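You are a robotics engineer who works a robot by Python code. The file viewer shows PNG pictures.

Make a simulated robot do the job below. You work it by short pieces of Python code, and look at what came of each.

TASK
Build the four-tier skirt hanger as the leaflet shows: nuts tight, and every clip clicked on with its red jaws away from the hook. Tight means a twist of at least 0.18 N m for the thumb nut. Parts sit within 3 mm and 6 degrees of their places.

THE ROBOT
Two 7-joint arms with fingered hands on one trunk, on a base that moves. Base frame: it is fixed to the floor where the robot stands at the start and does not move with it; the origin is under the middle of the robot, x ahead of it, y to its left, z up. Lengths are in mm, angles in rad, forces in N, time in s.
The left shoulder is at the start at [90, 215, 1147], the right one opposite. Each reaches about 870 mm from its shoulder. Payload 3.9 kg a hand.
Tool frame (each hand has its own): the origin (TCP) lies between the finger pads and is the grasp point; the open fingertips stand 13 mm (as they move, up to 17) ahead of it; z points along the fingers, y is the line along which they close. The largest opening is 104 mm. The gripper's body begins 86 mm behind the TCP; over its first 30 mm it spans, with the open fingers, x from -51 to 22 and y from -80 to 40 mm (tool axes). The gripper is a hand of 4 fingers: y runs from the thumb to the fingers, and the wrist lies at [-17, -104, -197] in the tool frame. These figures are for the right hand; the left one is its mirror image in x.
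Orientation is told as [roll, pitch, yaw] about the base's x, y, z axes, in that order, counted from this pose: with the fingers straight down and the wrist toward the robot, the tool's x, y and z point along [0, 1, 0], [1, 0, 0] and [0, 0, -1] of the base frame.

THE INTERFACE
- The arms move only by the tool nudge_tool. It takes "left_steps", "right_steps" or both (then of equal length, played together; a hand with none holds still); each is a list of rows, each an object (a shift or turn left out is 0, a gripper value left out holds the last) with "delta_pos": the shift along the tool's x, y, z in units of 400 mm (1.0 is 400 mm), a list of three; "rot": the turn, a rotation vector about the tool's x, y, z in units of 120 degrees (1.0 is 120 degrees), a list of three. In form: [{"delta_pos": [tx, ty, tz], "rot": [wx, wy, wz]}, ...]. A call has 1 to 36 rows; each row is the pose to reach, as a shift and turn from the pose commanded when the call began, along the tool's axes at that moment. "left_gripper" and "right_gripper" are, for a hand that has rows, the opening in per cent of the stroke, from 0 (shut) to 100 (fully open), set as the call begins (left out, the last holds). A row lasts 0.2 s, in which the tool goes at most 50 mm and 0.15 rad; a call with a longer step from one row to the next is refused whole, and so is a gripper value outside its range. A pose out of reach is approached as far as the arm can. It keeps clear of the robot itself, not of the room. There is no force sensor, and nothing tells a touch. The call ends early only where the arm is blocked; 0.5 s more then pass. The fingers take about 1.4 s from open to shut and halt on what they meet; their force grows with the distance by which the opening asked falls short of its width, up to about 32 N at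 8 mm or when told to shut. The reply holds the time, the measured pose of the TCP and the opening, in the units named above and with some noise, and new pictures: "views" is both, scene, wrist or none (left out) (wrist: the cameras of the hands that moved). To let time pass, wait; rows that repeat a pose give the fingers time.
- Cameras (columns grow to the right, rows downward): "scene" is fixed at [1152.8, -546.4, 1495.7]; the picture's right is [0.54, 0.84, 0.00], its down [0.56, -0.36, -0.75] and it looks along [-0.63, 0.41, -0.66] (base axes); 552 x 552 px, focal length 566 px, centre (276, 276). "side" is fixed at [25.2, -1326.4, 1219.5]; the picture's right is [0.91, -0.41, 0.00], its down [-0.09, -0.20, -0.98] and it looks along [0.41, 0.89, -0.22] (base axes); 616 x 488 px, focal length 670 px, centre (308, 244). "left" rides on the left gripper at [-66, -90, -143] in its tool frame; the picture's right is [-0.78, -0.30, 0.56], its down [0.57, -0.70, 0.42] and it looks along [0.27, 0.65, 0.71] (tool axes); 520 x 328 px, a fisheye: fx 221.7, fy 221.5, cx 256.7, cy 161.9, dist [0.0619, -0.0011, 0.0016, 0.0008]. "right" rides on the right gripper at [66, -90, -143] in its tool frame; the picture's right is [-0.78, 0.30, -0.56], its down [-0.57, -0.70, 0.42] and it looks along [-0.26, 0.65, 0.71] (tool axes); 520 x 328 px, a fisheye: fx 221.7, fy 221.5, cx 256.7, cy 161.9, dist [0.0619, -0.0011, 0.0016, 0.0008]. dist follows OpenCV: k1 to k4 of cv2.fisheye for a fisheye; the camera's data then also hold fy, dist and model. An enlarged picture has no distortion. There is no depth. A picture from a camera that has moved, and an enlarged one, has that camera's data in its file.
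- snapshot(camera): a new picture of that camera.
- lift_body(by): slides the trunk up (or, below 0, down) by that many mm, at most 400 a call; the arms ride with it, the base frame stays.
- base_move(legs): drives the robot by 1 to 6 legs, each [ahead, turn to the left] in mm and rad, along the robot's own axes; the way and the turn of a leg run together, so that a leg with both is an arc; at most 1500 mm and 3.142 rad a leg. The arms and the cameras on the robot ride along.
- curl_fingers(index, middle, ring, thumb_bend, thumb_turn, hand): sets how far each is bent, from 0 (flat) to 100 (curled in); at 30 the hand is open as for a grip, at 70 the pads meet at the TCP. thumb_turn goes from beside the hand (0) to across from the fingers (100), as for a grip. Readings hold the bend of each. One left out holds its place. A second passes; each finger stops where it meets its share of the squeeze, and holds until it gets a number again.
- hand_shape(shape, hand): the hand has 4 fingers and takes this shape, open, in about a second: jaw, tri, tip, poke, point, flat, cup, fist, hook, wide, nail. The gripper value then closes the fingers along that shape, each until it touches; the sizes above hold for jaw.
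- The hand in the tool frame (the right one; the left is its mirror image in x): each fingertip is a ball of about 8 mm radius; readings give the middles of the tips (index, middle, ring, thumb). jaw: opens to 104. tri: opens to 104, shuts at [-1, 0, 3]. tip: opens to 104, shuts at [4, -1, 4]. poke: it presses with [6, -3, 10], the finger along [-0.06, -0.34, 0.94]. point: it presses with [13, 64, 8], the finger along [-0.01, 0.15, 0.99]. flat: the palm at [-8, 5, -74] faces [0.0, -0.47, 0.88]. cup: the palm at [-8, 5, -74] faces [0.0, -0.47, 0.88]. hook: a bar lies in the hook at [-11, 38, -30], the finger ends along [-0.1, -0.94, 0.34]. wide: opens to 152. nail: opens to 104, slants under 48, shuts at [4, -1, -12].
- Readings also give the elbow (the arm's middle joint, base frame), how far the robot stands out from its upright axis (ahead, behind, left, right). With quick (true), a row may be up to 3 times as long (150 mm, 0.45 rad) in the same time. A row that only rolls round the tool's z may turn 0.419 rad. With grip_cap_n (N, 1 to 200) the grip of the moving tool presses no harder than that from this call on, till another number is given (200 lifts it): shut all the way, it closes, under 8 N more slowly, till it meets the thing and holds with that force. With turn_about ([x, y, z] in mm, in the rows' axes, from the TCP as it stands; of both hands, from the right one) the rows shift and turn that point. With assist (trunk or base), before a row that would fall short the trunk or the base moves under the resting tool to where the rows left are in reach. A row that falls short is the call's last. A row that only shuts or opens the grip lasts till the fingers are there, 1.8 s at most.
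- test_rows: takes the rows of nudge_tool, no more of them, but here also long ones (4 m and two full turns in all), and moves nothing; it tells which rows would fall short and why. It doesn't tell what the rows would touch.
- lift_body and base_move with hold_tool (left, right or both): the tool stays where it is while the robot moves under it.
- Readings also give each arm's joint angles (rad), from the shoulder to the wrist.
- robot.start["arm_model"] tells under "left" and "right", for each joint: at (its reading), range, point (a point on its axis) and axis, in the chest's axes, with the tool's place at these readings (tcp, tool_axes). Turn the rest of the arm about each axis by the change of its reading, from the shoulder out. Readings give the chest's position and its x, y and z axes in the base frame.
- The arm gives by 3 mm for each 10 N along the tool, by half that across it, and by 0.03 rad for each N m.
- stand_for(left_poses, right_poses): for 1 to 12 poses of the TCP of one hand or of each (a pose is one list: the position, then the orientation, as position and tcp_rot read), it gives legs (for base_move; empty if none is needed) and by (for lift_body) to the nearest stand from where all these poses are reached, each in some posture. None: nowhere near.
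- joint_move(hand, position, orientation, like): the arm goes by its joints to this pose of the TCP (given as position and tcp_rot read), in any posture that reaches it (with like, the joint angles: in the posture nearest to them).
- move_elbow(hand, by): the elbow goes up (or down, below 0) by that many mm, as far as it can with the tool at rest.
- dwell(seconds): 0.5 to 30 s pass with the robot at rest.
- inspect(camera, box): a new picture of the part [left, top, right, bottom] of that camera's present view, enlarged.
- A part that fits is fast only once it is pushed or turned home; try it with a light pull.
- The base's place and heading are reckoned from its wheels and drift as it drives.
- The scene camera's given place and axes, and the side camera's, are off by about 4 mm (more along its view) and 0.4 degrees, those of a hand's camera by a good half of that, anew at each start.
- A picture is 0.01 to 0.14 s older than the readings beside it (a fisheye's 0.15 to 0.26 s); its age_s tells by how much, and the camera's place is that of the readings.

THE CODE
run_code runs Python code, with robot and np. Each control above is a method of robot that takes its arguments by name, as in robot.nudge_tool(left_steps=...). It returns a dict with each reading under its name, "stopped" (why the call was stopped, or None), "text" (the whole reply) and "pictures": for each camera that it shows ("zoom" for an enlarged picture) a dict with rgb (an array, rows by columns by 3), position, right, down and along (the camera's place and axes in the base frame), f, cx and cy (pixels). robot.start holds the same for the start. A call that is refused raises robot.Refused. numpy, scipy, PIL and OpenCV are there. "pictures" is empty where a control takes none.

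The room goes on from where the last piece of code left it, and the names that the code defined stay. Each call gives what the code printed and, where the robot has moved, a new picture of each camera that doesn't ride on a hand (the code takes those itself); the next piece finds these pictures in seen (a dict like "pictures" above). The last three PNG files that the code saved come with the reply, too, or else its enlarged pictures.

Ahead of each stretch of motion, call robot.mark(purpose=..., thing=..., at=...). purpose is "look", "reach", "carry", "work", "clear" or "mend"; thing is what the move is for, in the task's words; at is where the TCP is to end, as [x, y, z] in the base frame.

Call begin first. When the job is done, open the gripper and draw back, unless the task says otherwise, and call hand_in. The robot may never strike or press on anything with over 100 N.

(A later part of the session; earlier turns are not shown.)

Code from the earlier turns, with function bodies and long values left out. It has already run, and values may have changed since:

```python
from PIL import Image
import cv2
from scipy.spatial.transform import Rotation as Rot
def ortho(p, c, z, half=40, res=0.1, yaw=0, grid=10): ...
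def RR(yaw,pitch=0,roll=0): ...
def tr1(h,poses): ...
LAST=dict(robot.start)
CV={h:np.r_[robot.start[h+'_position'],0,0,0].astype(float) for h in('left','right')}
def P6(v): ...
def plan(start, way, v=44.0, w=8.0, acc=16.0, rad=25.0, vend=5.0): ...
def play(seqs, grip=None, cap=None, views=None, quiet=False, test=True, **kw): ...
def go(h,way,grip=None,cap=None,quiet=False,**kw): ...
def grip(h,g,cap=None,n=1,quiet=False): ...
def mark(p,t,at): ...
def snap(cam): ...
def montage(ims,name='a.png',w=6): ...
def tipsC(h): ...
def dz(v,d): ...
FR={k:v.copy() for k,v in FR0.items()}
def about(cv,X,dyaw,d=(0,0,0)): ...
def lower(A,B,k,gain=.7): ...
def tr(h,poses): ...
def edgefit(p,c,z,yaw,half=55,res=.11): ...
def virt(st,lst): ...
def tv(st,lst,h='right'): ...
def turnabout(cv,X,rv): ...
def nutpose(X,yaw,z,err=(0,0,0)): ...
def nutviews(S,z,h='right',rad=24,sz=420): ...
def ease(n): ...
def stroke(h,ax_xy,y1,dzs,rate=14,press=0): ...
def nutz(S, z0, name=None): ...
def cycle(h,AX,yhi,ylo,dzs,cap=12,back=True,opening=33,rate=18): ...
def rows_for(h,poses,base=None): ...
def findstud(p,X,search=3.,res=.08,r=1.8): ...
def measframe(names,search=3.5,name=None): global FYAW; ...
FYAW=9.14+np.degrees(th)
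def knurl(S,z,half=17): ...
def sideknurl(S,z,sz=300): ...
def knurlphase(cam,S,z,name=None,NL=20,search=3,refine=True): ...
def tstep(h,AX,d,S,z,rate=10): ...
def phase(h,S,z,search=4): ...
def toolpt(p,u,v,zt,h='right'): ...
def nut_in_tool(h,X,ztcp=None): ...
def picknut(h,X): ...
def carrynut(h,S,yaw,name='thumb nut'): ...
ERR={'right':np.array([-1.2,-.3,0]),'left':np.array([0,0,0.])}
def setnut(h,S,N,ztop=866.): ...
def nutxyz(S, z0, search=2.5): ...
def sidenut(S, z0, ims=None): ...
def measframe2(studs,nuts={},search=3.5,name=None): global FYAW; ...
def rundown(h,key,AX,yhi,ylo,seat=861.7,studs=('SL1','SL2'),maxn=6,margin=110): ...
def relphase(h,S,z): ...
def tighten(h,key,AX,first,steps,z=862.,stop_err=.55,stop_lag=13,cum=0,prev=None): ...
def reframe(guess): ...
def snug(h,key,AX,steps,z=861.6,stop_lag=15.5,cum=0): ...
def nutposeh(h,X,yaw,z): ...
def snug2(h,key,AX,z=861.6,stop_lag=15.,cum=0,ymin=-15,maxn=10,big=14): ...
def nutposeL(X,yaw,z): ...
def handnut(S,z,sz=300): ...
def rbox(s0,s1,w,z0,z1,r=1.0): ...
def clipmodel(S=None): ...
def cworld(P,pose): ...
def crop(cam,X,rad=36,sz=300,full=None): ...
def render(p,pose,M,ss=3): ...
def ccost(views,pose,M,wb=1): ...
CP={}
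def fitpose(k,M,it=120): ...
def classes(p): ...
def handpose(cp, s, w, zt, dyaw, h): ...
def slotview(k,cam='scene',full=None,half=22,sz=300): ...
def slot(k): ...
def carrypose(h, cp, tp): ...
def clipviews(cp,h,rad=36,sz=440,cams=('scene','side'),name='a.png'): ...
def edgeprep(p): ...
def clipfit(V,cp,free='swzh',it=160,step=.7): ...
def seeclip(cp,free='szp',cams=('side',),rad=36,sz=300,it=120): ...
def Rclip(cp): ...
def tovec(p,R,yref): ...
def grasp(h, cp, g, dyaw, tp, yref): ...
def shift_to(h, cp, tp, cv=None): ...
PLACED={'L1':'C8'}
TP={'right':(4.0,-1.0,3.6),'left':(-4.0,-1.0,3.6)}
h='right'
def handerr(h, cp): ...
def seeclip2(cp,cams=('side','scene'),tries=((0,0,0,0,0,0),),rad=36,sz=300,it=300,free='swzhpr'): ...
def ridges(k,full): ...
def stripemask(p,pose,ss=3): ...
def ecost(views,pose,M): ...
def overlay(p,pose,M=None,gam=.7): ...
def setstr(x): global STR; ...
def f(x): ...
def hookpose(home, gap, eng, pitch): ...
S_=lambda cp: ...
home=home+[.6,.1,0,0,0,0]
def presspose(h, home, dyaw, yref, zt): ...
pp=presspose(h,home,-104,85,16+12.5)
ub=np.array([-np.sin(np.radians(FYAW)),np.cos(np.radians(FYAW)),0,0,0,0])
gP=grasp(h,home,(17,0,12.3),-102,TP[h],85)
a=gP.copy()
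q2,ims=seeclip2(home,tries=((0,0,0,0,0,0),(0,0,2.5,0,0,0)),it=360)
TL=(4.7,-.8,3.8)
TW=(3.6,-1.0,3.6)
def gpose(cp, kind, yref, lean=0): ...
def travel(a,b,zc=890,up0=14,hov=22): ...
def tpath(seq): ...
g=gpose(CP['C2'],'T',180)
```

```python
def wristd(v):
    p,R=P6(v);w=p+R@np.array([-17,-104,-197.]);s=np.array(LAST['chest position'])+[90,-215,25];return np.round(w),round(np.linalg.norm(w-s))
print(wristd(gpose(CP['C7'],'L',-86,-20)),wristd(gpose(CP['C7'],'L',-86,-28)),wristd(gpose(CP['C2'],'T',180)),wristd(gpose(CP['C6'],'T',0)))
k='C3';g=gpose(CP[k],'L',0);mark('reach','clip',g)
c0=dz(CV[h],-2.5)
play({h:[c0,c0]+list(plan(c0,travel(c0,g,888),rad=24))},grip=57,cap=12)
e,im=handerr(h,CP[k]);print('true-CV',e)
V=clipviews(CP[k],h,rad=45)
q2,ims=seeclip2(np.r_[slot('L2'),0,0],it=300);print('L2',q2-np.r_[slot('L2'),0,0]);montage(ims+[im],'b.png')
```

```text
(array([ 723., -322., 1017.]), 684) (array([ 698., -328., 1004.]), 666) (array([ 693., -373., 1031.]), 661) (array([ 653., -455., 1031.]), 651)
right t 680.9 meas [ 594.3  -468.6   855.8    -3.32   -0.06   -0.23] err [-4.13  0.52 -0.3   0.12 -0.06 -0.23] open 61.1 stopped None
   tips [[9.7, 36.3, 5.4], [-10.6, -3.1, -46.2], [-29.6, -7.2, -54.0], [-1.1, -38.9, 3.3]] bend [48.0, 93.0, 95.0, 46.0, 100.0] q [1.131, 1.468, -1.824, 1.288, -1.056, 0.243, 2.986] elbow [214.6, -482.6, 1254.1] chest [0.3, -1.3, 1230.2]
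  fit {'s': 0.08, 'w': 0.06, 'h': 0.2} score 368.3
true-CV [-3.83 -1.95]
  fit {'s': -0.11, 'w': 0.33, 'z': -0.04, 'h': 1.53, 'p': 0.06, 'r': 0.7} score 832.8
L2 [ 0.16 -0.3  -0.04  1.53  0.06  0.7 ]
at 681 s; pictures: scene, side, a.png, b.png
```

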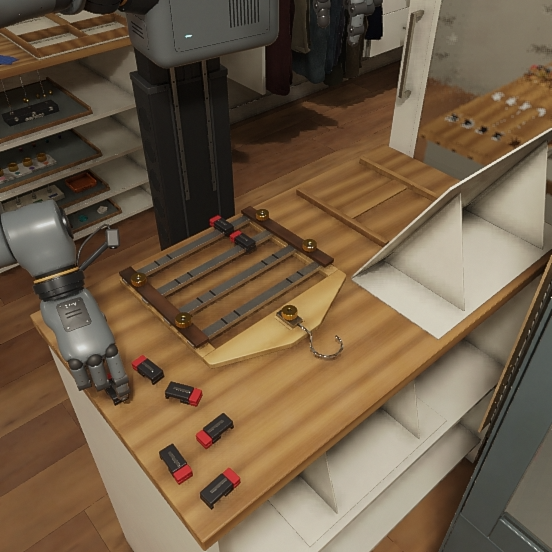

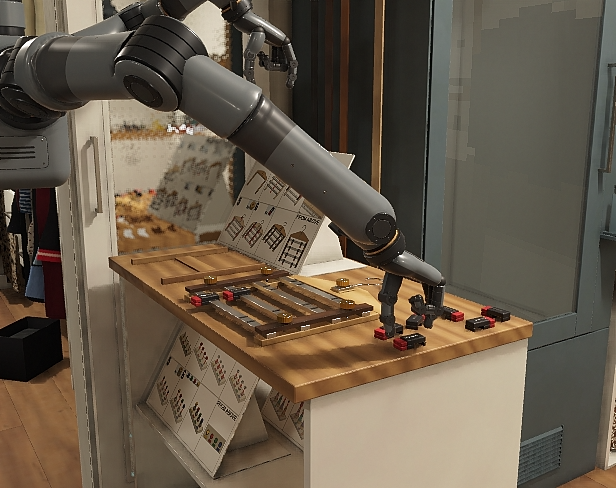

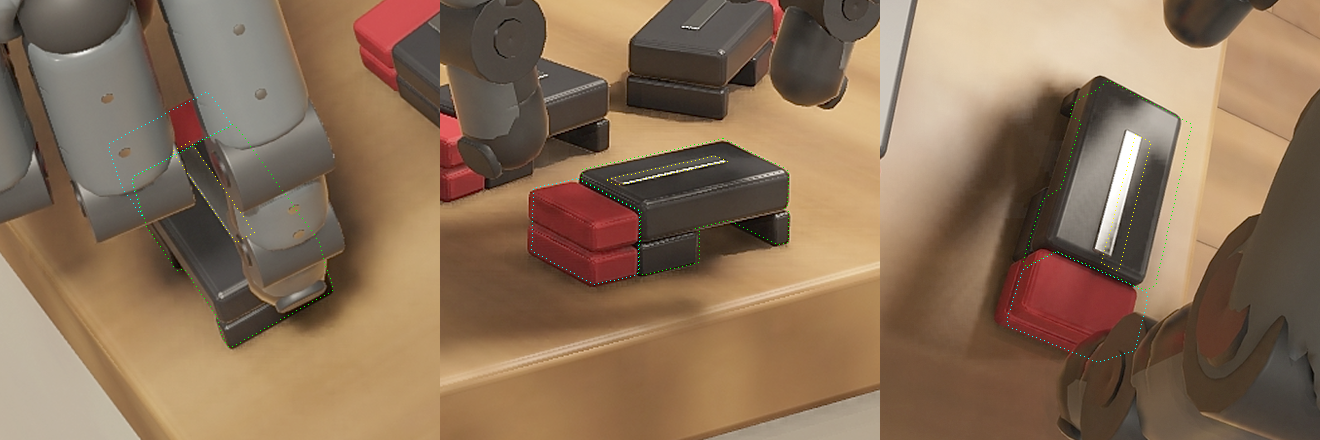

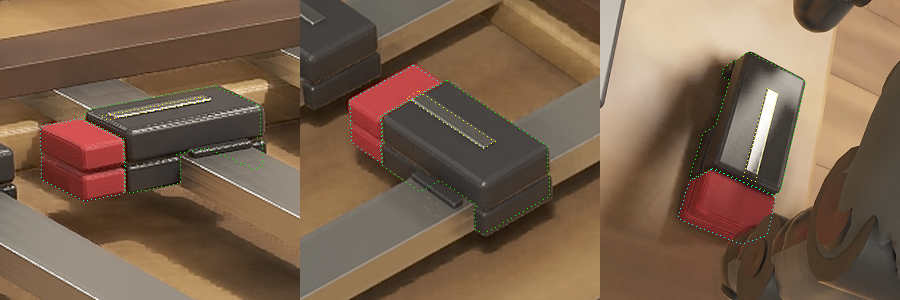

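```python
def slothome(k,full=None):
    s=slot(k);X,sc,ln=ridges(k,full or snap('scene'));print(k,'ridges',X-s[:2],sc,ln)
    if sc>.6 and 15.5<ln<18 and np.linalg.norm(X-s[:2])<2.5:s[:2]=X
    else:print('  ridges not used')
    return np.r_[s,0,0]
home=slothome('L4')
g=g+[1.0,.6,0,0,0,0]
go(h,[(dz(g,9),8),(g,5)],rad=2,vend=3,quiet=True);grip(h,0,cap=18)
cp=np.r_[CP[k],0,0];q,ims=seeclip2(cp);print(q-cp,(tipsC(h)[::3]-q[:3])@Rclip(q))
V=clipviews(q,h,rad=36,name='b.png')
t=shift_to(h,q,home);print(t);way=travel(CV[h],t,888,hov=11)
print(tr1(h,[P6(x) for x in plan(CV[h],way,rad=24)]+[P6(dz(t,-5))]))
```

```text
L4 ridges [-0.31 -0.3 ] 1.06 16.6
right t 683.7 meas [ 596.5  -469.5   835.5    -3.32   -0.06   -0.23] err [-2.93 -0.98  1.4   0.12 -0.06 -0.23] open 41.8 stopped None
   tips [[9.3, 27.1, 4.3], [-11.1, -2.7, -52.1], [-29.7, -6.9, -59.2], [-2.3, -31.5, 2.5]] bend [55.0, 97.0, 99.0, 53.0, 100.0] q [1.089, 1.419, -1.836, 1.243, -0.958, 0.195, 2.899] elbow [221.1, -477.9, 1242.0] chest [0.4, -0.3, 1231.6]
  fit {'s': 1.25, 'w': 0.9, 'z': 0.45, 'h': 2.89, 'p': 0.62, 'r': 1.29} score 632.0
[-1.17 -1.    0.45  2.89  0.62  1.29] [[-20.47  -0.96   9.06]
 [ 39.24  -0.79  11.5 ]]
[ 545.49 -117.6   846.39   -1.84    0.86    1.15]
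every row is in reach
at 684 s; pictures: scene, side, b.png
```

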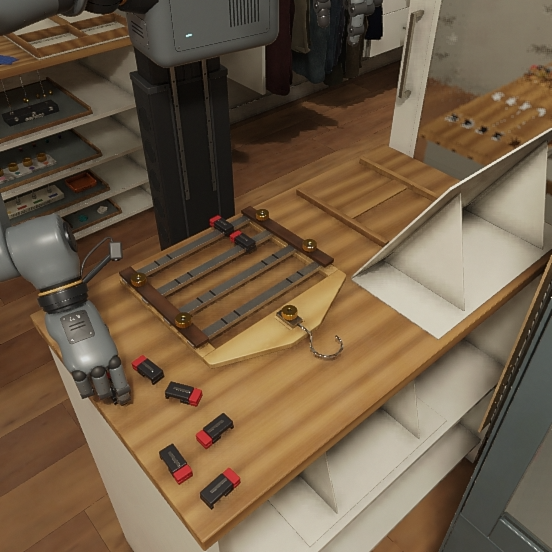

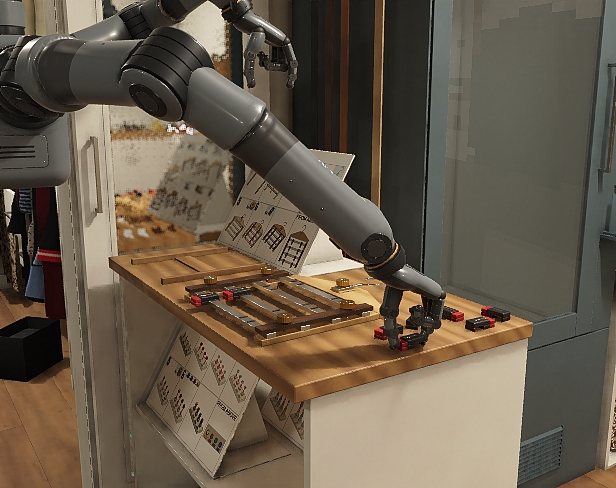

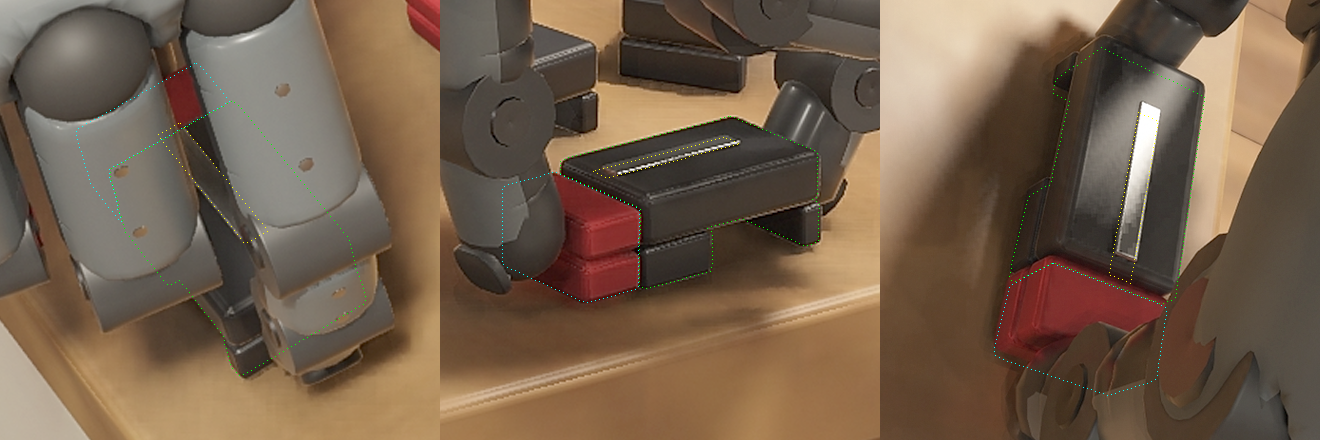

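```python
def relax(q,kind):
    # the thumb creeps back to its line after the grip; the clip turns with it about the index tip
    T=np.array(LAST['right_fingertips']);i,t_=T[0],T[3];a=np.degrees(np.arctan2(i[0]-.2,i[1]-t_[1])-np.arctan2(i[0]-t_[0],i[1]-t_[1]))
    X=tipsC('right')[0];print('relax',round(a,1));return about(q,X,a)
t=shift_to(h,relax(q,'L'),home);mark('carry','clip',t)
go(h,travel(CV[h],t,888,hov=11),rad=24)
q,ims=seeclip2(dz(home,11),tries=((0,0,0,0,0,0),(-1.5,0,0,2,0,0),(1,1,0,-2,0,0)));print(q-home)
V=clipviews(q,h,rad=36,sz=520)
```

```text
relax -2.4
right t 689.7 meas [ 543.   -118.6   856.2     0.34    0.63    1.09] err [-2.87  0.17 -1.16 -0.19 -0.18 -0.1 ] open 41.4 stopped None
   tips [[9.3, 27.1, 4.3], [-11.3, -1.7, -57.5], [-29.2, -4.2, -64.7], [-0.9, -31.5, 3.1]] bend [55.0, 100.0, 100.0, 54.0, 100.0] q [0.897, 1.038, -1.443, 2.03, 0.386, -1.075, 1.557] elbow [271.2, -427.2, 1154.5] chest [0.3, -0.3, 1232.0]
  fit {'s': 0.64, 'w': 0.04, 'z': -0.18, 'h': 0.18, 'p': 0.01, 'r': -0.12} score 605.4
  fit {'s': -0.43, 'w': 0.99, 'z': -0.02, 'h': -2.26, 'p': 0.17, 'r': 0.08} score 597.2
  fit {'s': 1.08, 'w': -0.15, 'z': -0.56, 'h': 1.81, 'p': 0.08, 'r': -0.06} score 614.8
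[-0.09  1.01 10.44 -0.19  0.08 -0.06]
at 690 s; pictures: scene, side, a.png
```

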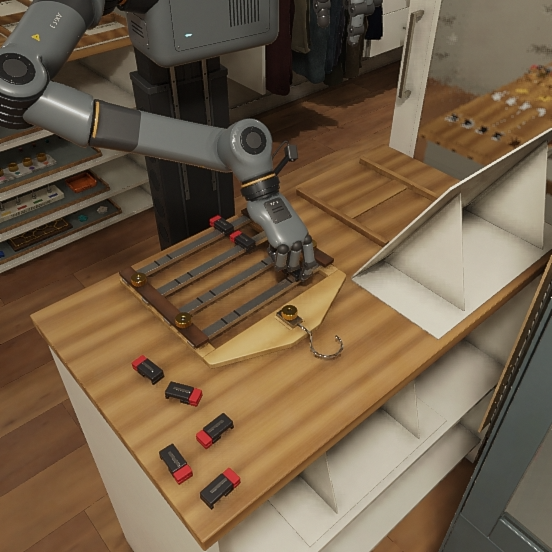

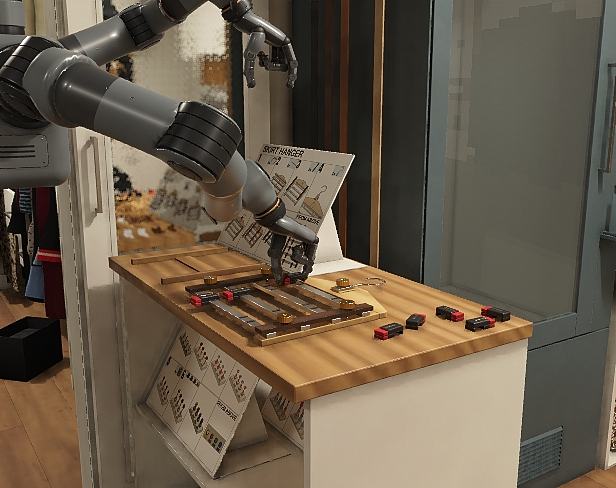

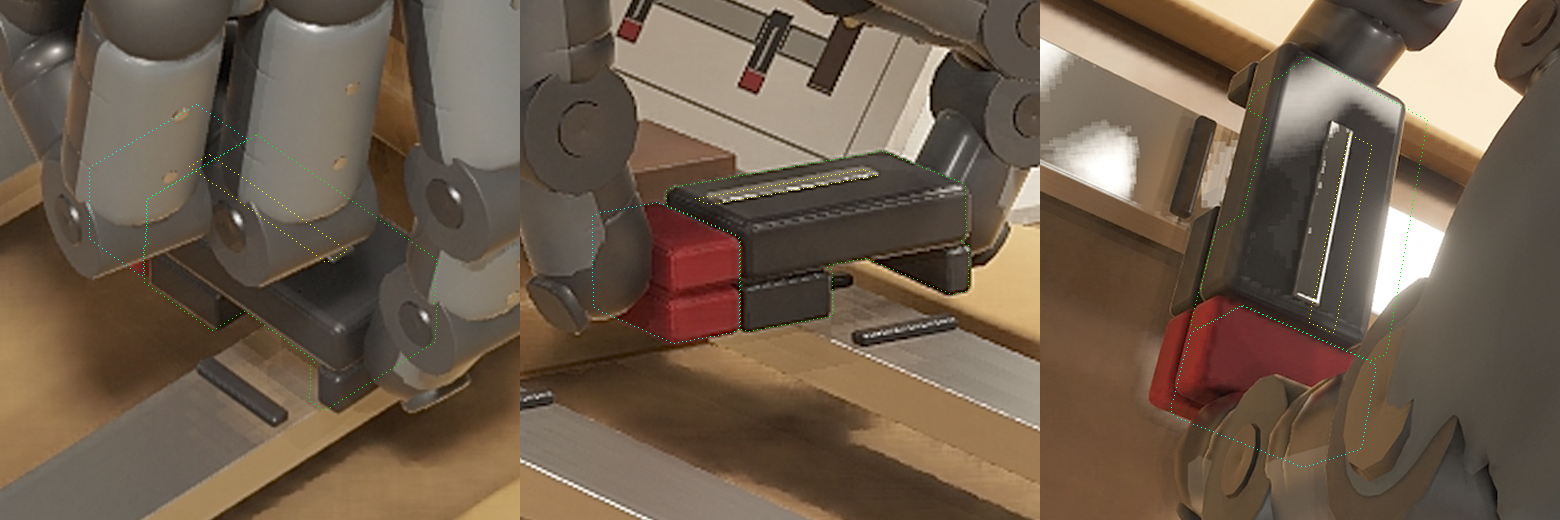

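```python
q,ims=seeclip2(dz(home,10.3),tries=((0.2,2,0,0,0,0),(.5,2.8,-.3,0,0,0)));print(q-home)
def handrel(q,home,name='b.png'):
    c=cworld(np.array([11.5,0,6.]),q);p=crop(h,c,45,400);vv=[(p,edgeprep(p))];M=clipmodel();out=[]
    sc=[(ecost(vv,q+[a,b,0,0,0,0],M),a,b) for a in np.arange(-4,4.1,1) for b in np.arange(-4,4.1,1)];_,a,b=min(sc)
    qh=clipfit([p],q+[a,b,0,0,0,0],'swh',120);d=qh-q   # what the hand camera adds
    p2=dict(p);p2['position']=np.array(p['position'])-np.r_[d[:2],0]
    im=ortho(p2,home,840.7,half=25,res=.125,yaw=FYAW,grid=0).copy()
    for w in(-13.25,13.25):
        u=int(200+w*8);cv2.rectangle(im,(u-12,200-66),(u+12,200+66),(0,255,0),1)
    montage([overlay(p,qh),im],name);return d
print(handrel(q,home));montage(ims,'a.png')
```

```text
fit {'s': 0.05, 'w': 0.0, 'z': -0.11, 'h': 0.45, 'p': -0.05, 'r': -0.36} score 639.2
  fit {'s': 0.27, 'w': 0.58, 'z': 0.09, 'h': 0.04, 'p': 0.06, 'r': -0.35} score 641.8
[ 0.33  2.18 10.09  0.04  0.06 -0.35]
  fit {'s': 0.44, 'w': -0.24, 'h': 0.09} score 466.4
[-0.48  2.17  0.    0.09  0.    0.  ]
at 690 s; pictures: b.png, a.png
```

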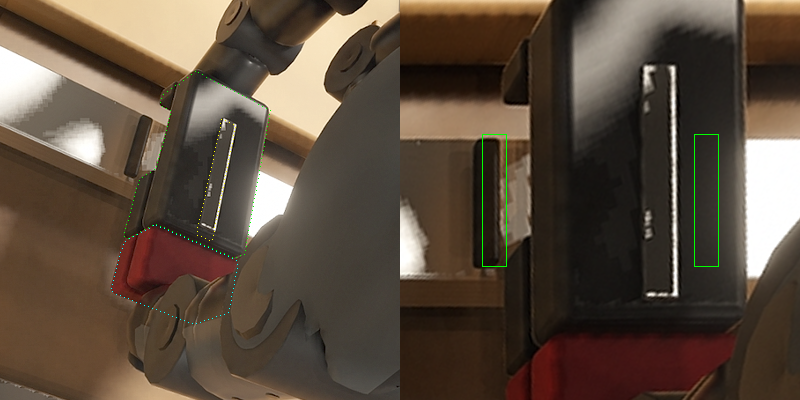

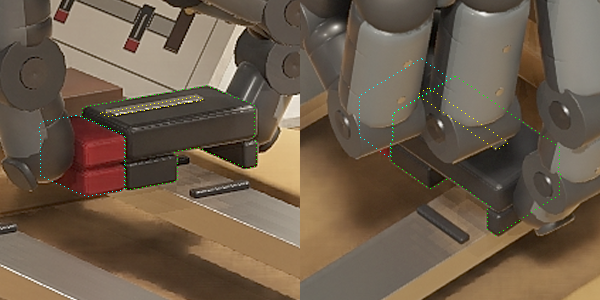

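```python
qq=q+[-.05,-.45,.1,0,0,0];tH=shift_to(h,qq,home);mark('work','clip',tH)
go(h,[(dz(tH,8.3),3),(dz(tH,2.6),3)],rad=.6,vend=2)
q,ims=seeclip2(dz(home,2.7),tries=((0,0,0,0,0,0),(.3,1,0,0,0,0),(-.3,-1,0,0,0,0)));print(q-home)
print(handrel(q,home));V=clipviews(q,h,rad=36,sz=520)
```

```text
right t 691.2 meas [ 544.3  -120.3   850.1     0.4     0.86    0.69] err [-1.29  0.11  0.29 -0.08  0.05 -0.15] open 39.0 stopped None
   tips [[8.9, 24.6, 3.7], [-11.3, -1.7, -57.5], [-29.2, -4.2, -64.7], [-2.1, -29.9, 2.7]] bend [57.0, 100.0, 100.0, 56.0, 100.0] q [0.888, 1.031, -1.447, 2.014, 0.377, -1.072, 1.557] elbow [272.3, -426.8, 1153.4] chest [0.7, -0.2, 1231.9]
  fit {'s': -0.47, 'w': 0.59, 'z': 0.53, 'h': 1.21, 'p': -0.12, 'r': 0.22} score 610.0
  fit {'s': -0.23, 'w': 1.47, 'z': 0.48, 'h': 0.56, 'p': 0.15, 'r': 0.34} score 609.2
  fit {'s': -0.79, 'w': -0.12, 'z': 0.65, 'h': 1.47, 'p': 0.2, 'r': 0.7} score 610.0
[ 0.56 -0.51  3.23  1.21 -0.12  0.22]
  fit {'s': -0.27, 'w': 0.23, 'h': 0.85} score 407.7
[ 1.31 -0.18  0.    0.85  0.    0.  ]
at 691 s; pictures: scene, side, b.png, a.png
```

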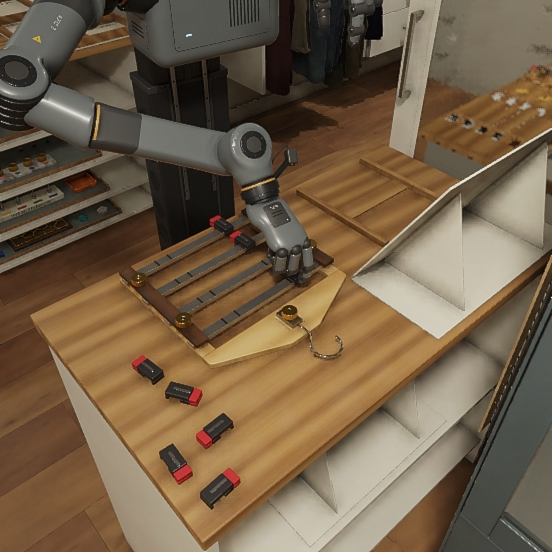

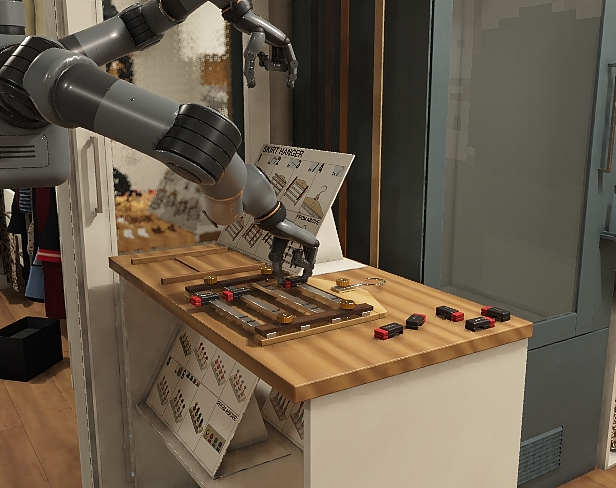

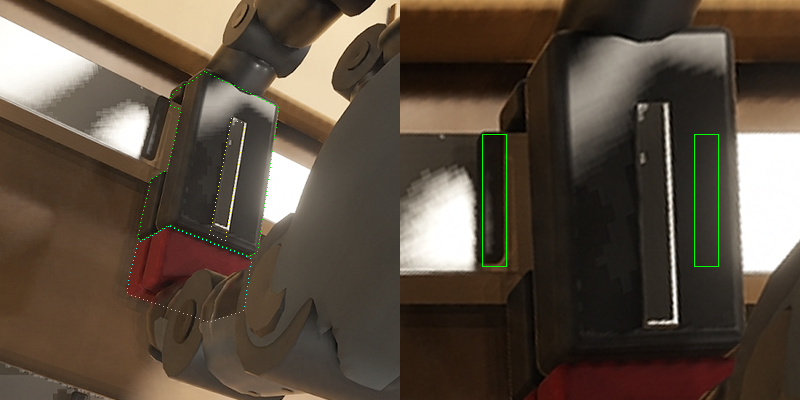

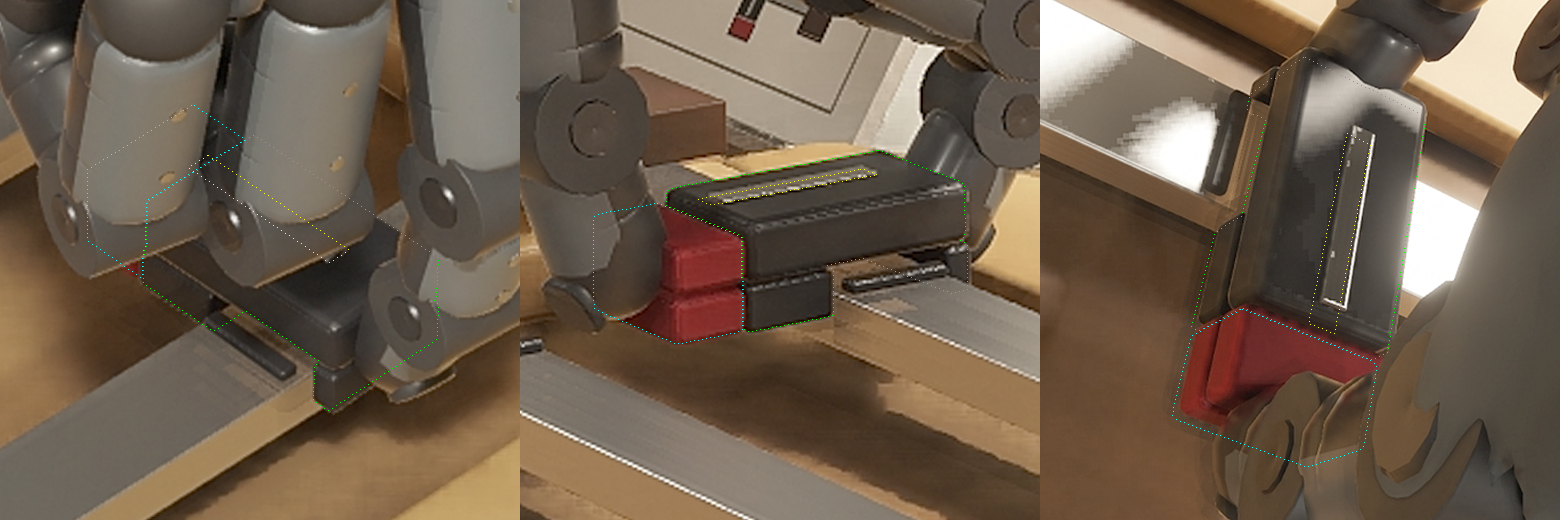

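```python
tH=CV[h]+np.r_[.5*ub[:2]+[-.2,0],home[2]-q[2],0,0,0]
go(h,[(dz(tH,2),2),(dz(tH,-4.6),3)],rad=.5,vend=2)
q,ims=seeclip2(home,tries=((0,0,0,0,0,0),(0,0,1.2,0,0,0)));print('pressed',q-home)
V=clipviews(q,h,rad=36,sz=440,name='b.png')
if q[2]-home[2]<.45:
    go(h,[(dz(tH,2.6),4)],vend=2)
    q,ims=seeclip2(home,tries=((0,0,0,0,0,0),(0,0,2.2,0,0,0)));print('pulled',q-home)
    V=clipviews(q,h,rad=36,sz=440)
```

```text
right t 692.3 meas [ 541.5  -118.2   846.8     0.34    0.46    0.92] err [-3.81  1.72  4.82 -0.14 -0.36  0.08] open 38.1 stopped None
   tips [[8.9, 24.6, 3.7], [-11.3, -1.7, -57.5], [-29.2, -4.2, -64.7], [-2.1, -29.9, 2.7]] bend [57.0, 100.0, 100.0, 56.0, 100.0] q [0.878, 1.021, -1.449, 2.0, 0.356, -1.063, 1.562] elbow [270.0, -426.2, 1147.1] chest [-0.7, -0.4, 1231.2]
  fit {'s': -0.51, 'w': -0.53, 'z': 0.19, 'h': 1.02, 'p': 0.63, 'r': -0.02} score 579.3
  fit {'s': 0.43, 'w': 0.72, 'z': -0.59, 'h': 1.1, 'p': 0.5, 'r': 0.12} score 576.1
pressed [ 0.42  0.61  0.19  1.02  0.63 -0.02]
right t 693.2 meas [ 541.6  -120.5   847.1     0.52    0.74    0.8 ] err [-3.71 -0.58 -2.08  0.03 -0.07 -0.03] open 38.1 stopped None
   tips [[8.9, 24.6, 3.7], [-11.3, -1.7, -57.5], [-29.2, -4.2, -64.7], [-0.8, -31.2, 3.1]] bend [57.0, 100.0, 100.0, 57.0, 100.0] q [0.878, 1.03, -1.445, 2.012, 0.363, -1.068, 1.559] elbow [270.3, -425.9, 1148.4] chest [1.8, -0.9, 1230.0]
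  fit {'s': 0.23, 'w': -0.21, 'z': -0.01, 'h': 0.94, 'p': 0.29, 'r': 1.27} score 578.4
  fit {'s': 0.13, 'w': -0.09, 'z': -2.17, 'h': 0.92, 'p': 0.4, 'r': 1.57} score 577.6
pulled [-0.26  0.17 -0.01  0.94  0.29  1.27]
at 693 s; pictures: scene, side, b.png, a.png
```

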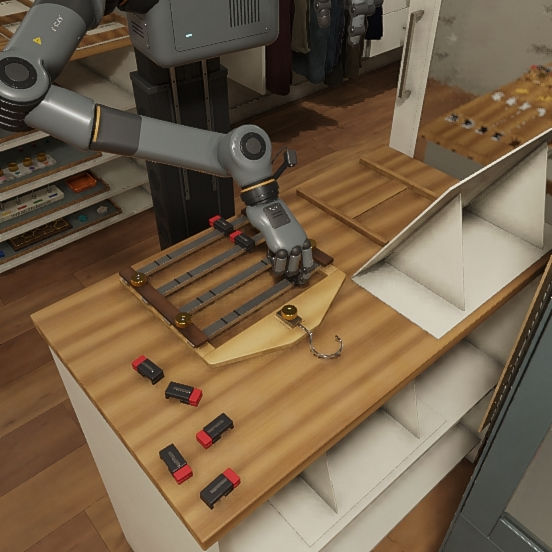

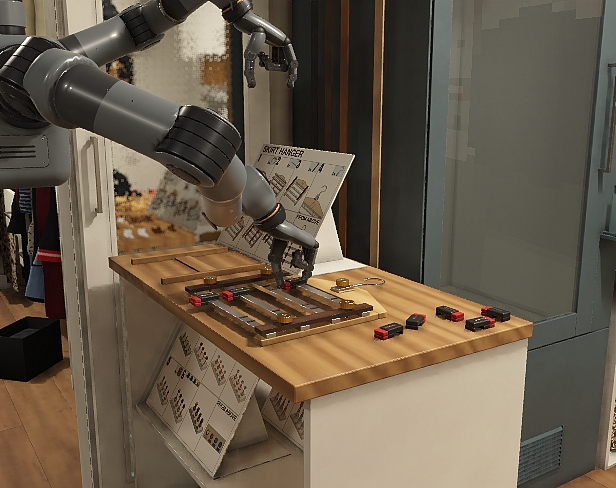

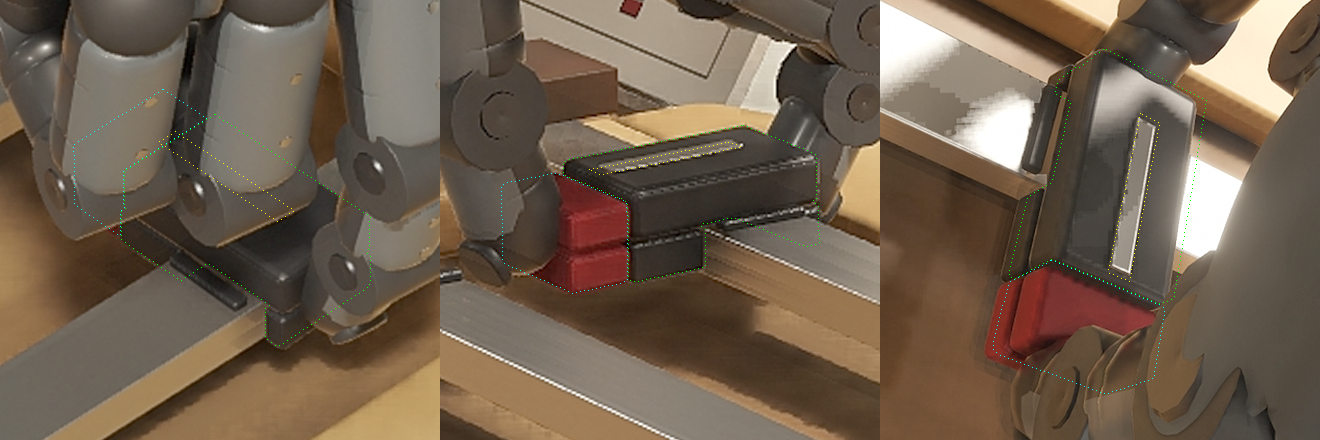

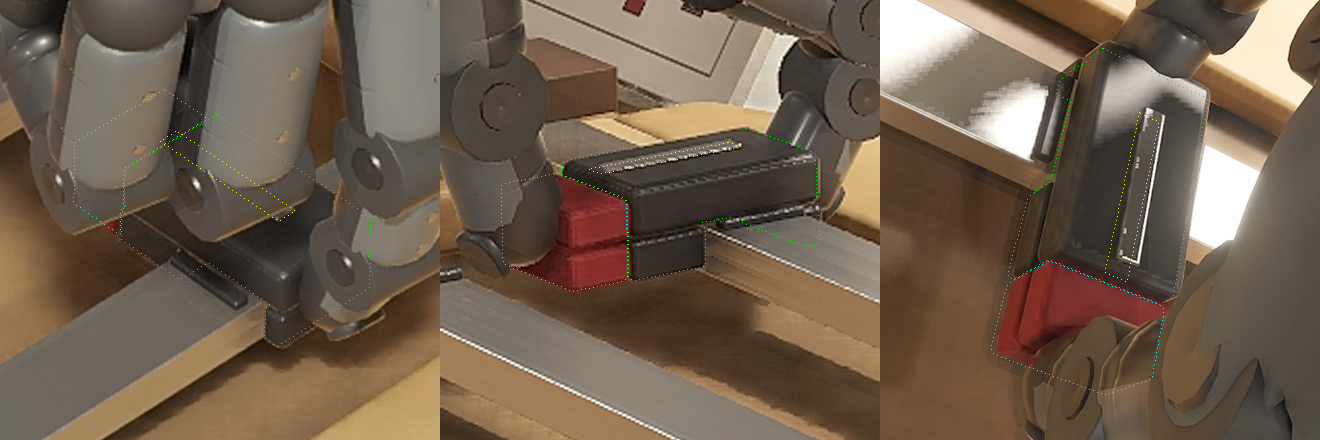

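```python
PLACED['L4']='C3'
def tp2(ck,kind,y0,sk,y1,lean=0,dzv=0):
    g=gpose(CP[ck],kind,y0,lean);t=gpose(slot(sk),kind,y1,lean);n,txt=tpath([dz(g,dzv),dz(t,dzv)])
    print(ck,kind,round(g[3]),'->',sk,round(t[3]),'lean',lean,wristd(dz(g,dzv))[1],n,txt.replace('right hand would fall short','SHORT').split('; with assist')[0])
tp2('C2','V',-90,'L3',-90);tp2('C4','W',-60,'L3',86);tp2('C4','W',-60,'L3',-274);tp2('C4','W',-60,'R3',86);tp2('C4','W',-60,'R3',-274)
tp2('C5','V',0,'L3',-90);tp2('C5','V',0,'R2',-90);tp2('C2','L',0,'R1',0);tp2('C4','T',30,'R1',-180);tp2('C4','T',30,'R4',-180);tp2('C6','T',0,'R1',-180)
```

```text
C2 V -87 -> L3 -94 lean 0 528 7 SHORT: row 7 (row 7: the arm would meet the robot's body; short by 25.0 mm and 0.0 rad; another posture of the arm reaches the last pose
C4 W -64 -> L3 86 lean 0 564 9 every row is in reach
C4 W -64 -> L3 -274 lean 0 564 10 SHORT: row 8, 9, 10 (row 8: the arm would meet the robot's body; short by 79.0 mm and 0.925 rad; another posture of the arm reaches the last pose
C4 W -64 -> R3 86 lean 0 564 9 every row is in reach
C4 W -64 -> R3 -274 lean 0 564 10 SHORT: row 8, 9, 10 (row 8: joint 7 at its end (1 is at the shoulder); short by 24.0 mm and 0.471 rad; another posture of the arm reaches the last pose
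C5 V -1 -> L3 -94 lean 0 619 7 SHORT: row 6, 7 (row 6: joint 6, 7 at its end (1 is at the shoulder); short by 17.0 mm and 0.07 rad; another posture of the arm reaches the last pose
C5 V -1 -> R2 -94 lean 0 619 7 every row is in reach
C2 L 8 -> R1 1 lean 0 513 6 every row is in reach
C4 T 31 -> R1 -179 lean 0 593 9 SHORT: row 7, 8, 9 (row 7: joint 6, 7 at its end (1 is at the shoulder); short by 20.0 mm and 0.227 rad; another posture of the arm reaches the last pose
C4 T 31 -> R4 -179 lean 0 593 9 SHORT: row 8, 9 (row 8: joint 3, 7 at its end (1 is at the shoulder); short by 22.0 mm and 0.471 rad; another posture of the arm reaches the last pose
C6 T -4 -> R1 -179 lean 0 650 8 SHORT: row 7, 8 (row 7: joint 6, 7 at its end (1 is at the shoulder); short by 138.0 mm and 0.995 rad; another posture of the arm reaches the last pose
at 693 s; pictures: scene, side
```

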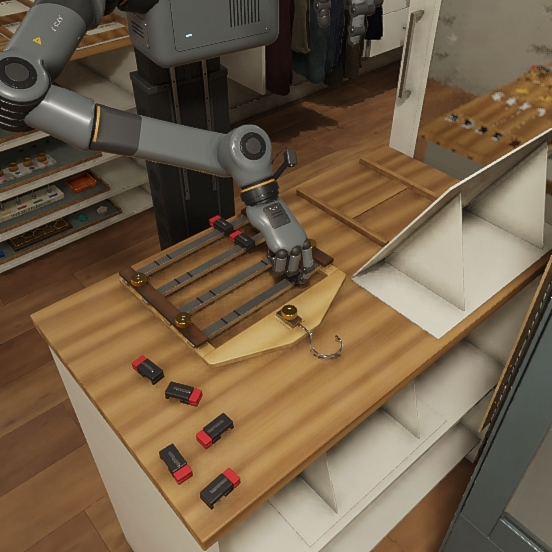

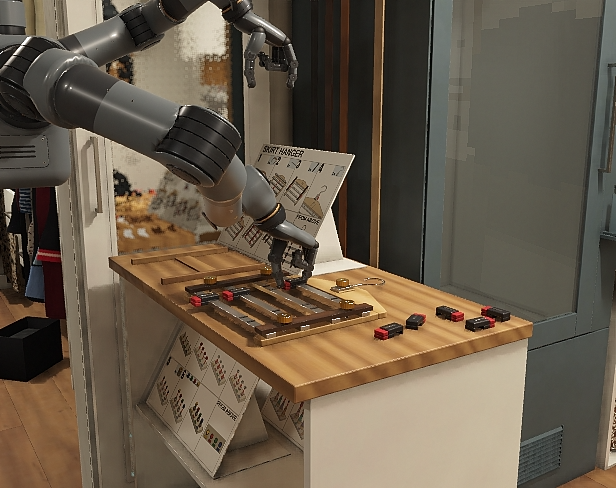

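```python
def leave_to(g,opening,zc=888,hov=22):
    c0=CV[h].copy();mark('reach','clip',g)
    play({h:[c0,dz(c0,.5)]+list(plan(dz(c0,.5),travel(c0,g,zc,hov=hov),rad=24))},grip=opening,cap=12)
k='C4';g=gpose(CP[k],'W',-60)+[.6,.3,0,0,0,0];leave_to(g,55)
e,im=handerr(h,CP[k]);print('true-CV',e)
q2,ims=seeclip2(home,it=300);print('L4',q2-home);montage(ims+[im],'b.png')
home=slothome('L3')
V=clipviews(CP[k],h,rad=45)
```

```text
right t 698.0 meas [ 663.2  -381.2   859.3   -63.37    0.06    0.11] err [-2.16  0.85  1.6   0.23  0.06  0.11] open 58.6 stopped None
   tips [[10.2, 34.6, 3.6], [-9.9, -4.1, -46.8], [-29.9, -7.3, -54.1], [-0.4, -37.8, 3.2]] bend [48.0, 93.0, 95.0, 47.0, 100.0] q [0.937, 0.991, -1.279, 1.386, 0.714, -1.335, 1.911] elbow [287.3, -413.5, 1156.4] chest [-0.5, 0.2, 1230.5]
  fit {'s': 0.4, 'w': -0.14, 'h': -0.06} score 393.6
true-CV [-3.29  1.09]
  fit {'s': 0.59, 'w': -0.27, 'z': -0.05, 'h': 2.13, 'p': 0.01, 'r': 1.17} score 829.0
L4 [-0.62  0.17 -0.05  2.13  0.01  1.17]
L3 ridges [-1.34 -0.47] 0.75 16.7
at 698 s; pictures: scene, side, b.png, a.png
```

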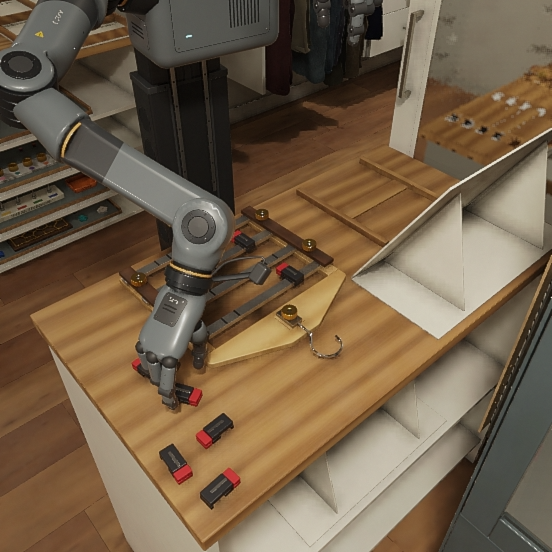

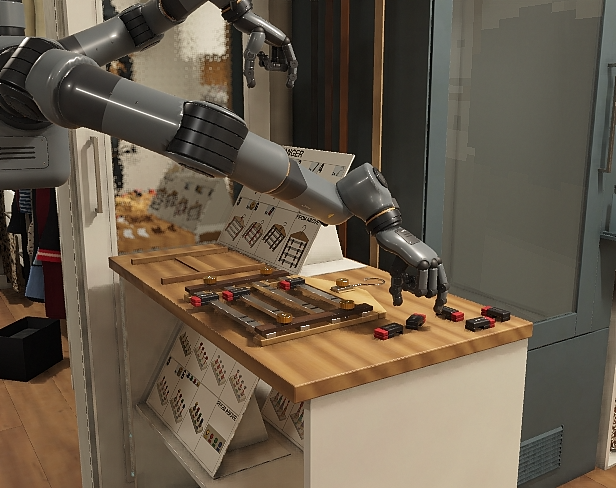

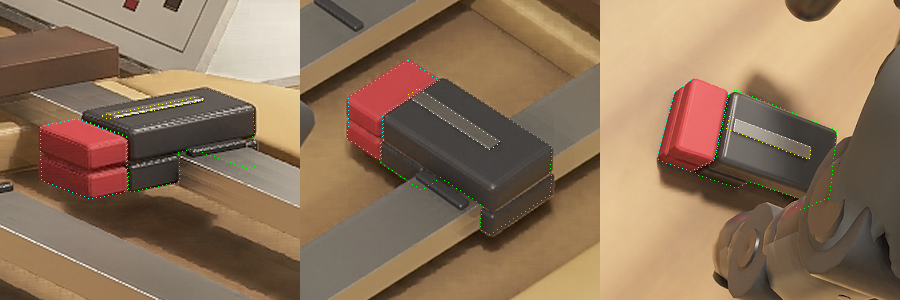

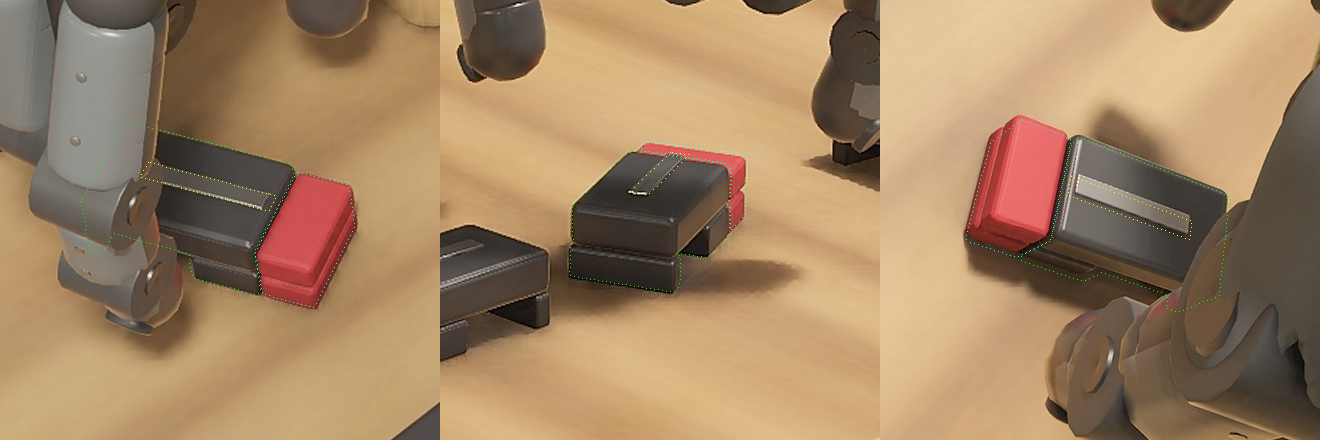

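```python
go(h,[(dz(g,10),6),(g,5)],grip=31,cap=10,rad=2,vend=3,quiet=True);grip(h,0,cap=10)
cp=np.r_[CP[k],0,0];q,ims=seeclip2(cp,tries=((0,0,0,0,0,0),(0,0,0,5,0,0)));print(q-cp,(tipsC(h)[::3]-q[:3])@Rclip(q))
V=clipviews(q,h,rad=36,name='b.png')
home=np.r_[slot('L3'),0,0]+[-1.0,-.3,0,0,0,0]
qr=relax(q,'W');HOV=hookpose(home,2.5,-3.2,9)
t=shift_to(h,qr,HOV);t[3]+=360*round((86-t[3])/360);print(t);way=travel(CV[h],t,890,hov=0)
print(tr1(h,[P6(x) for x in plan(CV[h],way,rad=24)[::2]]+[P6(dz(t,-10))]))
```

```text
right t 700.7 meas [ 661.8  -382.2   836.4   -63.37    0.06    0.11] err [-3.56 -0.15  0.7   0.23  0.06  0.11] open 17.3 stopped None
   tips [[7.4, 14.9, 4.0], [-11.5, -3.2, -50.9], [-29.7, -7.1, -58.8], [-1.5, -17.2, 2.5]] bend [64.0, 96.0, 98.0, 63.0, 100.0] q [0.913, 0.956, -1.292, 1.339, 0.688, -1.3, 1.925] elbow [288.2, -412.2, 1144.0] chest [-0.5, 0.4, 1230.5]
  fit {'s': -0.52, 'w': -0.75, 'z': 0.45, 'h': 4.71, 'p': -0.11, 'r': 0.92} score 678.6
  fit {'s': -0.59, 'w': -0.7, 'z': 0.48, 'h': -0.18, 'p': -0.03, 'r': 1.08} score 678.6
[ 0.08 -0.91  0.45  4.71 -0.11  0.92] [[ 18.03 -17.63  11.4 ]
 [ 19.32  15.67  12.36]]
relax -2.9
[ 471.28 -125.43  857.49   84.69   -3.21   -8.59]
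every row is in reach
at 701 s; pictures: scene, side, b.png
```

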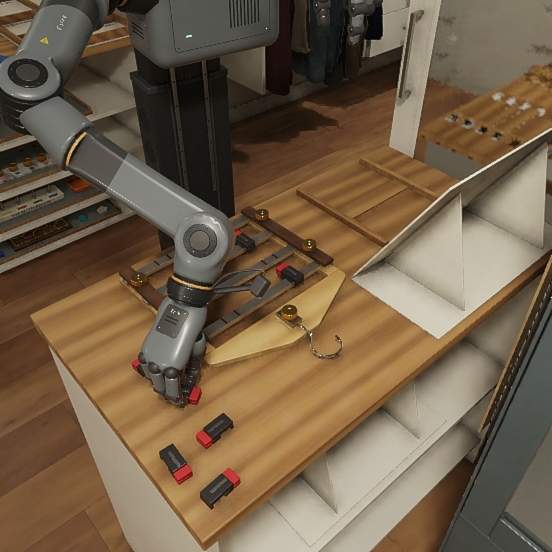

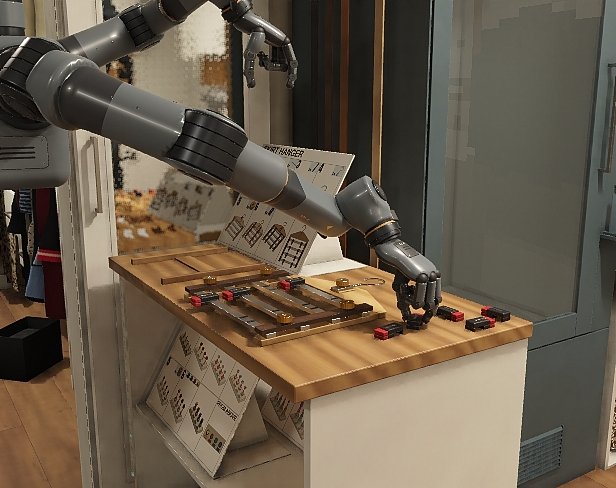

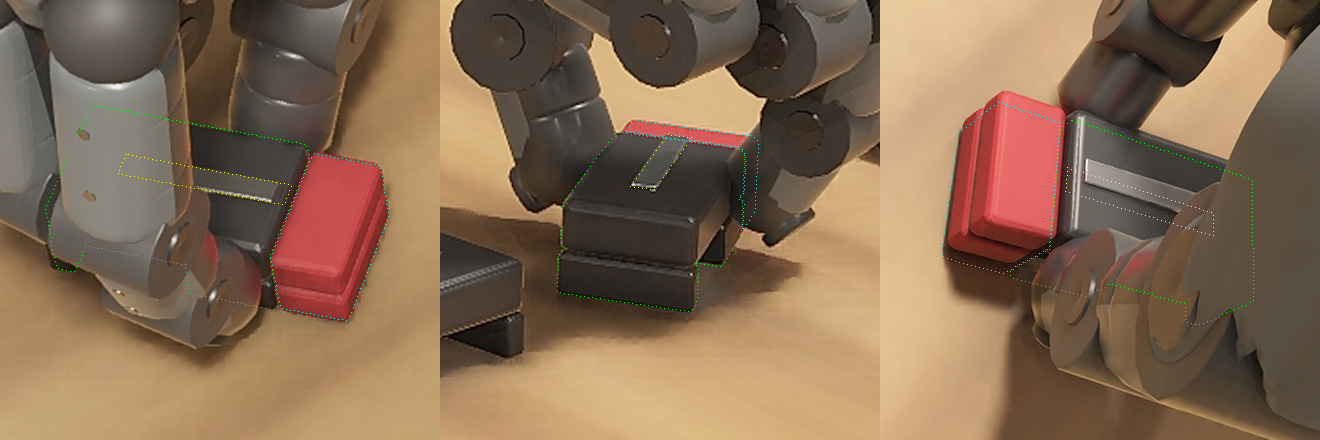

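```python
mark('carry','clip',dz(t,-7))
go(h,way,rad=22)
q,ims=seeclip2(HOV,tries=((0,0,0,0,0,0),(1,0,0,3,0,0),(-1,0,0,-3,0,0)));print(q-HOV)
V=clipviews(q,h,rad=36,sz=520)
fs=snap('scene')
for kk in('R1','R2','R3','R4','L3'):
    X,sc,ln=ridges(kk,fs);print(kk,X-slot(kk)[:2],sc,ln)
q4,_=seeclip2(np.r_[slot('L4'),0,0]);print(q4-np.r_[slot('L4'),0,0])
Image.fromarray(slotview('L3',full=fs,sz=440)).save('b.png')
```

```text
right t 707.0 meas [ 469.8  -124.9   858.     84.68   -3.09   -8.65] err [-1.48  0.53  0.51 -0.    0.11 -0.07] open 16.7 stopped None
   tips [[7.7, 15.6, 3.6], [-10.7, -1.7, -57.4], [-29.7, -4.5, -63.7], [-0.2, -16.6, 2.6]] bend [64.0, 100.0, 100.0, 64.0, 100.0] q [1.412, 1.281, -1.944, 2.147, 1.621, -0.222, -0.602] elbow [268.8, -446.3, 1277.3] chest [-0.5, 0.4, 1230.4]
  fit {'s': -0.17, 'w': -2.81, 'z': -1.16, 'h': -1.26, 'p': -0.88, 'r': 1.6} score 671.6
  fit {'s': 0.65, 'w': -2.96, 'z': -1.04, 'h': -4.26, 'p': -0.69, 'r': 1.4} score 671.8
  fit {'s': -1.0, 'w': -2.63, 'z': -1.05, 'h': 1.62, 'p': -0.7, 'r': 1.48} score 673.1
[-0.29  2.73 -1.05 -1.38 -0.7   1.48]
R1 [-1.01 -0.62] 1.01 16.9
R2 [-0.55 -0.65] 0.95 16.8
R3 [-0.96 -0.31] 0.99 16.7
R4 [-0.75 -0.07] 0.95 16.6
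L3 [-1.39 -0.48] 0.58 16.6
  fit {'s': 0.97, 'w': -0.04, 'z': -0.11, 'h': 2.23, 'p': -0.11, 'r': 1.32} score 830.7
[-0.96 -0.11 -0.11  2.23 -0.11  1.32]
at 707 s; pictures: scene, side, a.png, b.png
```

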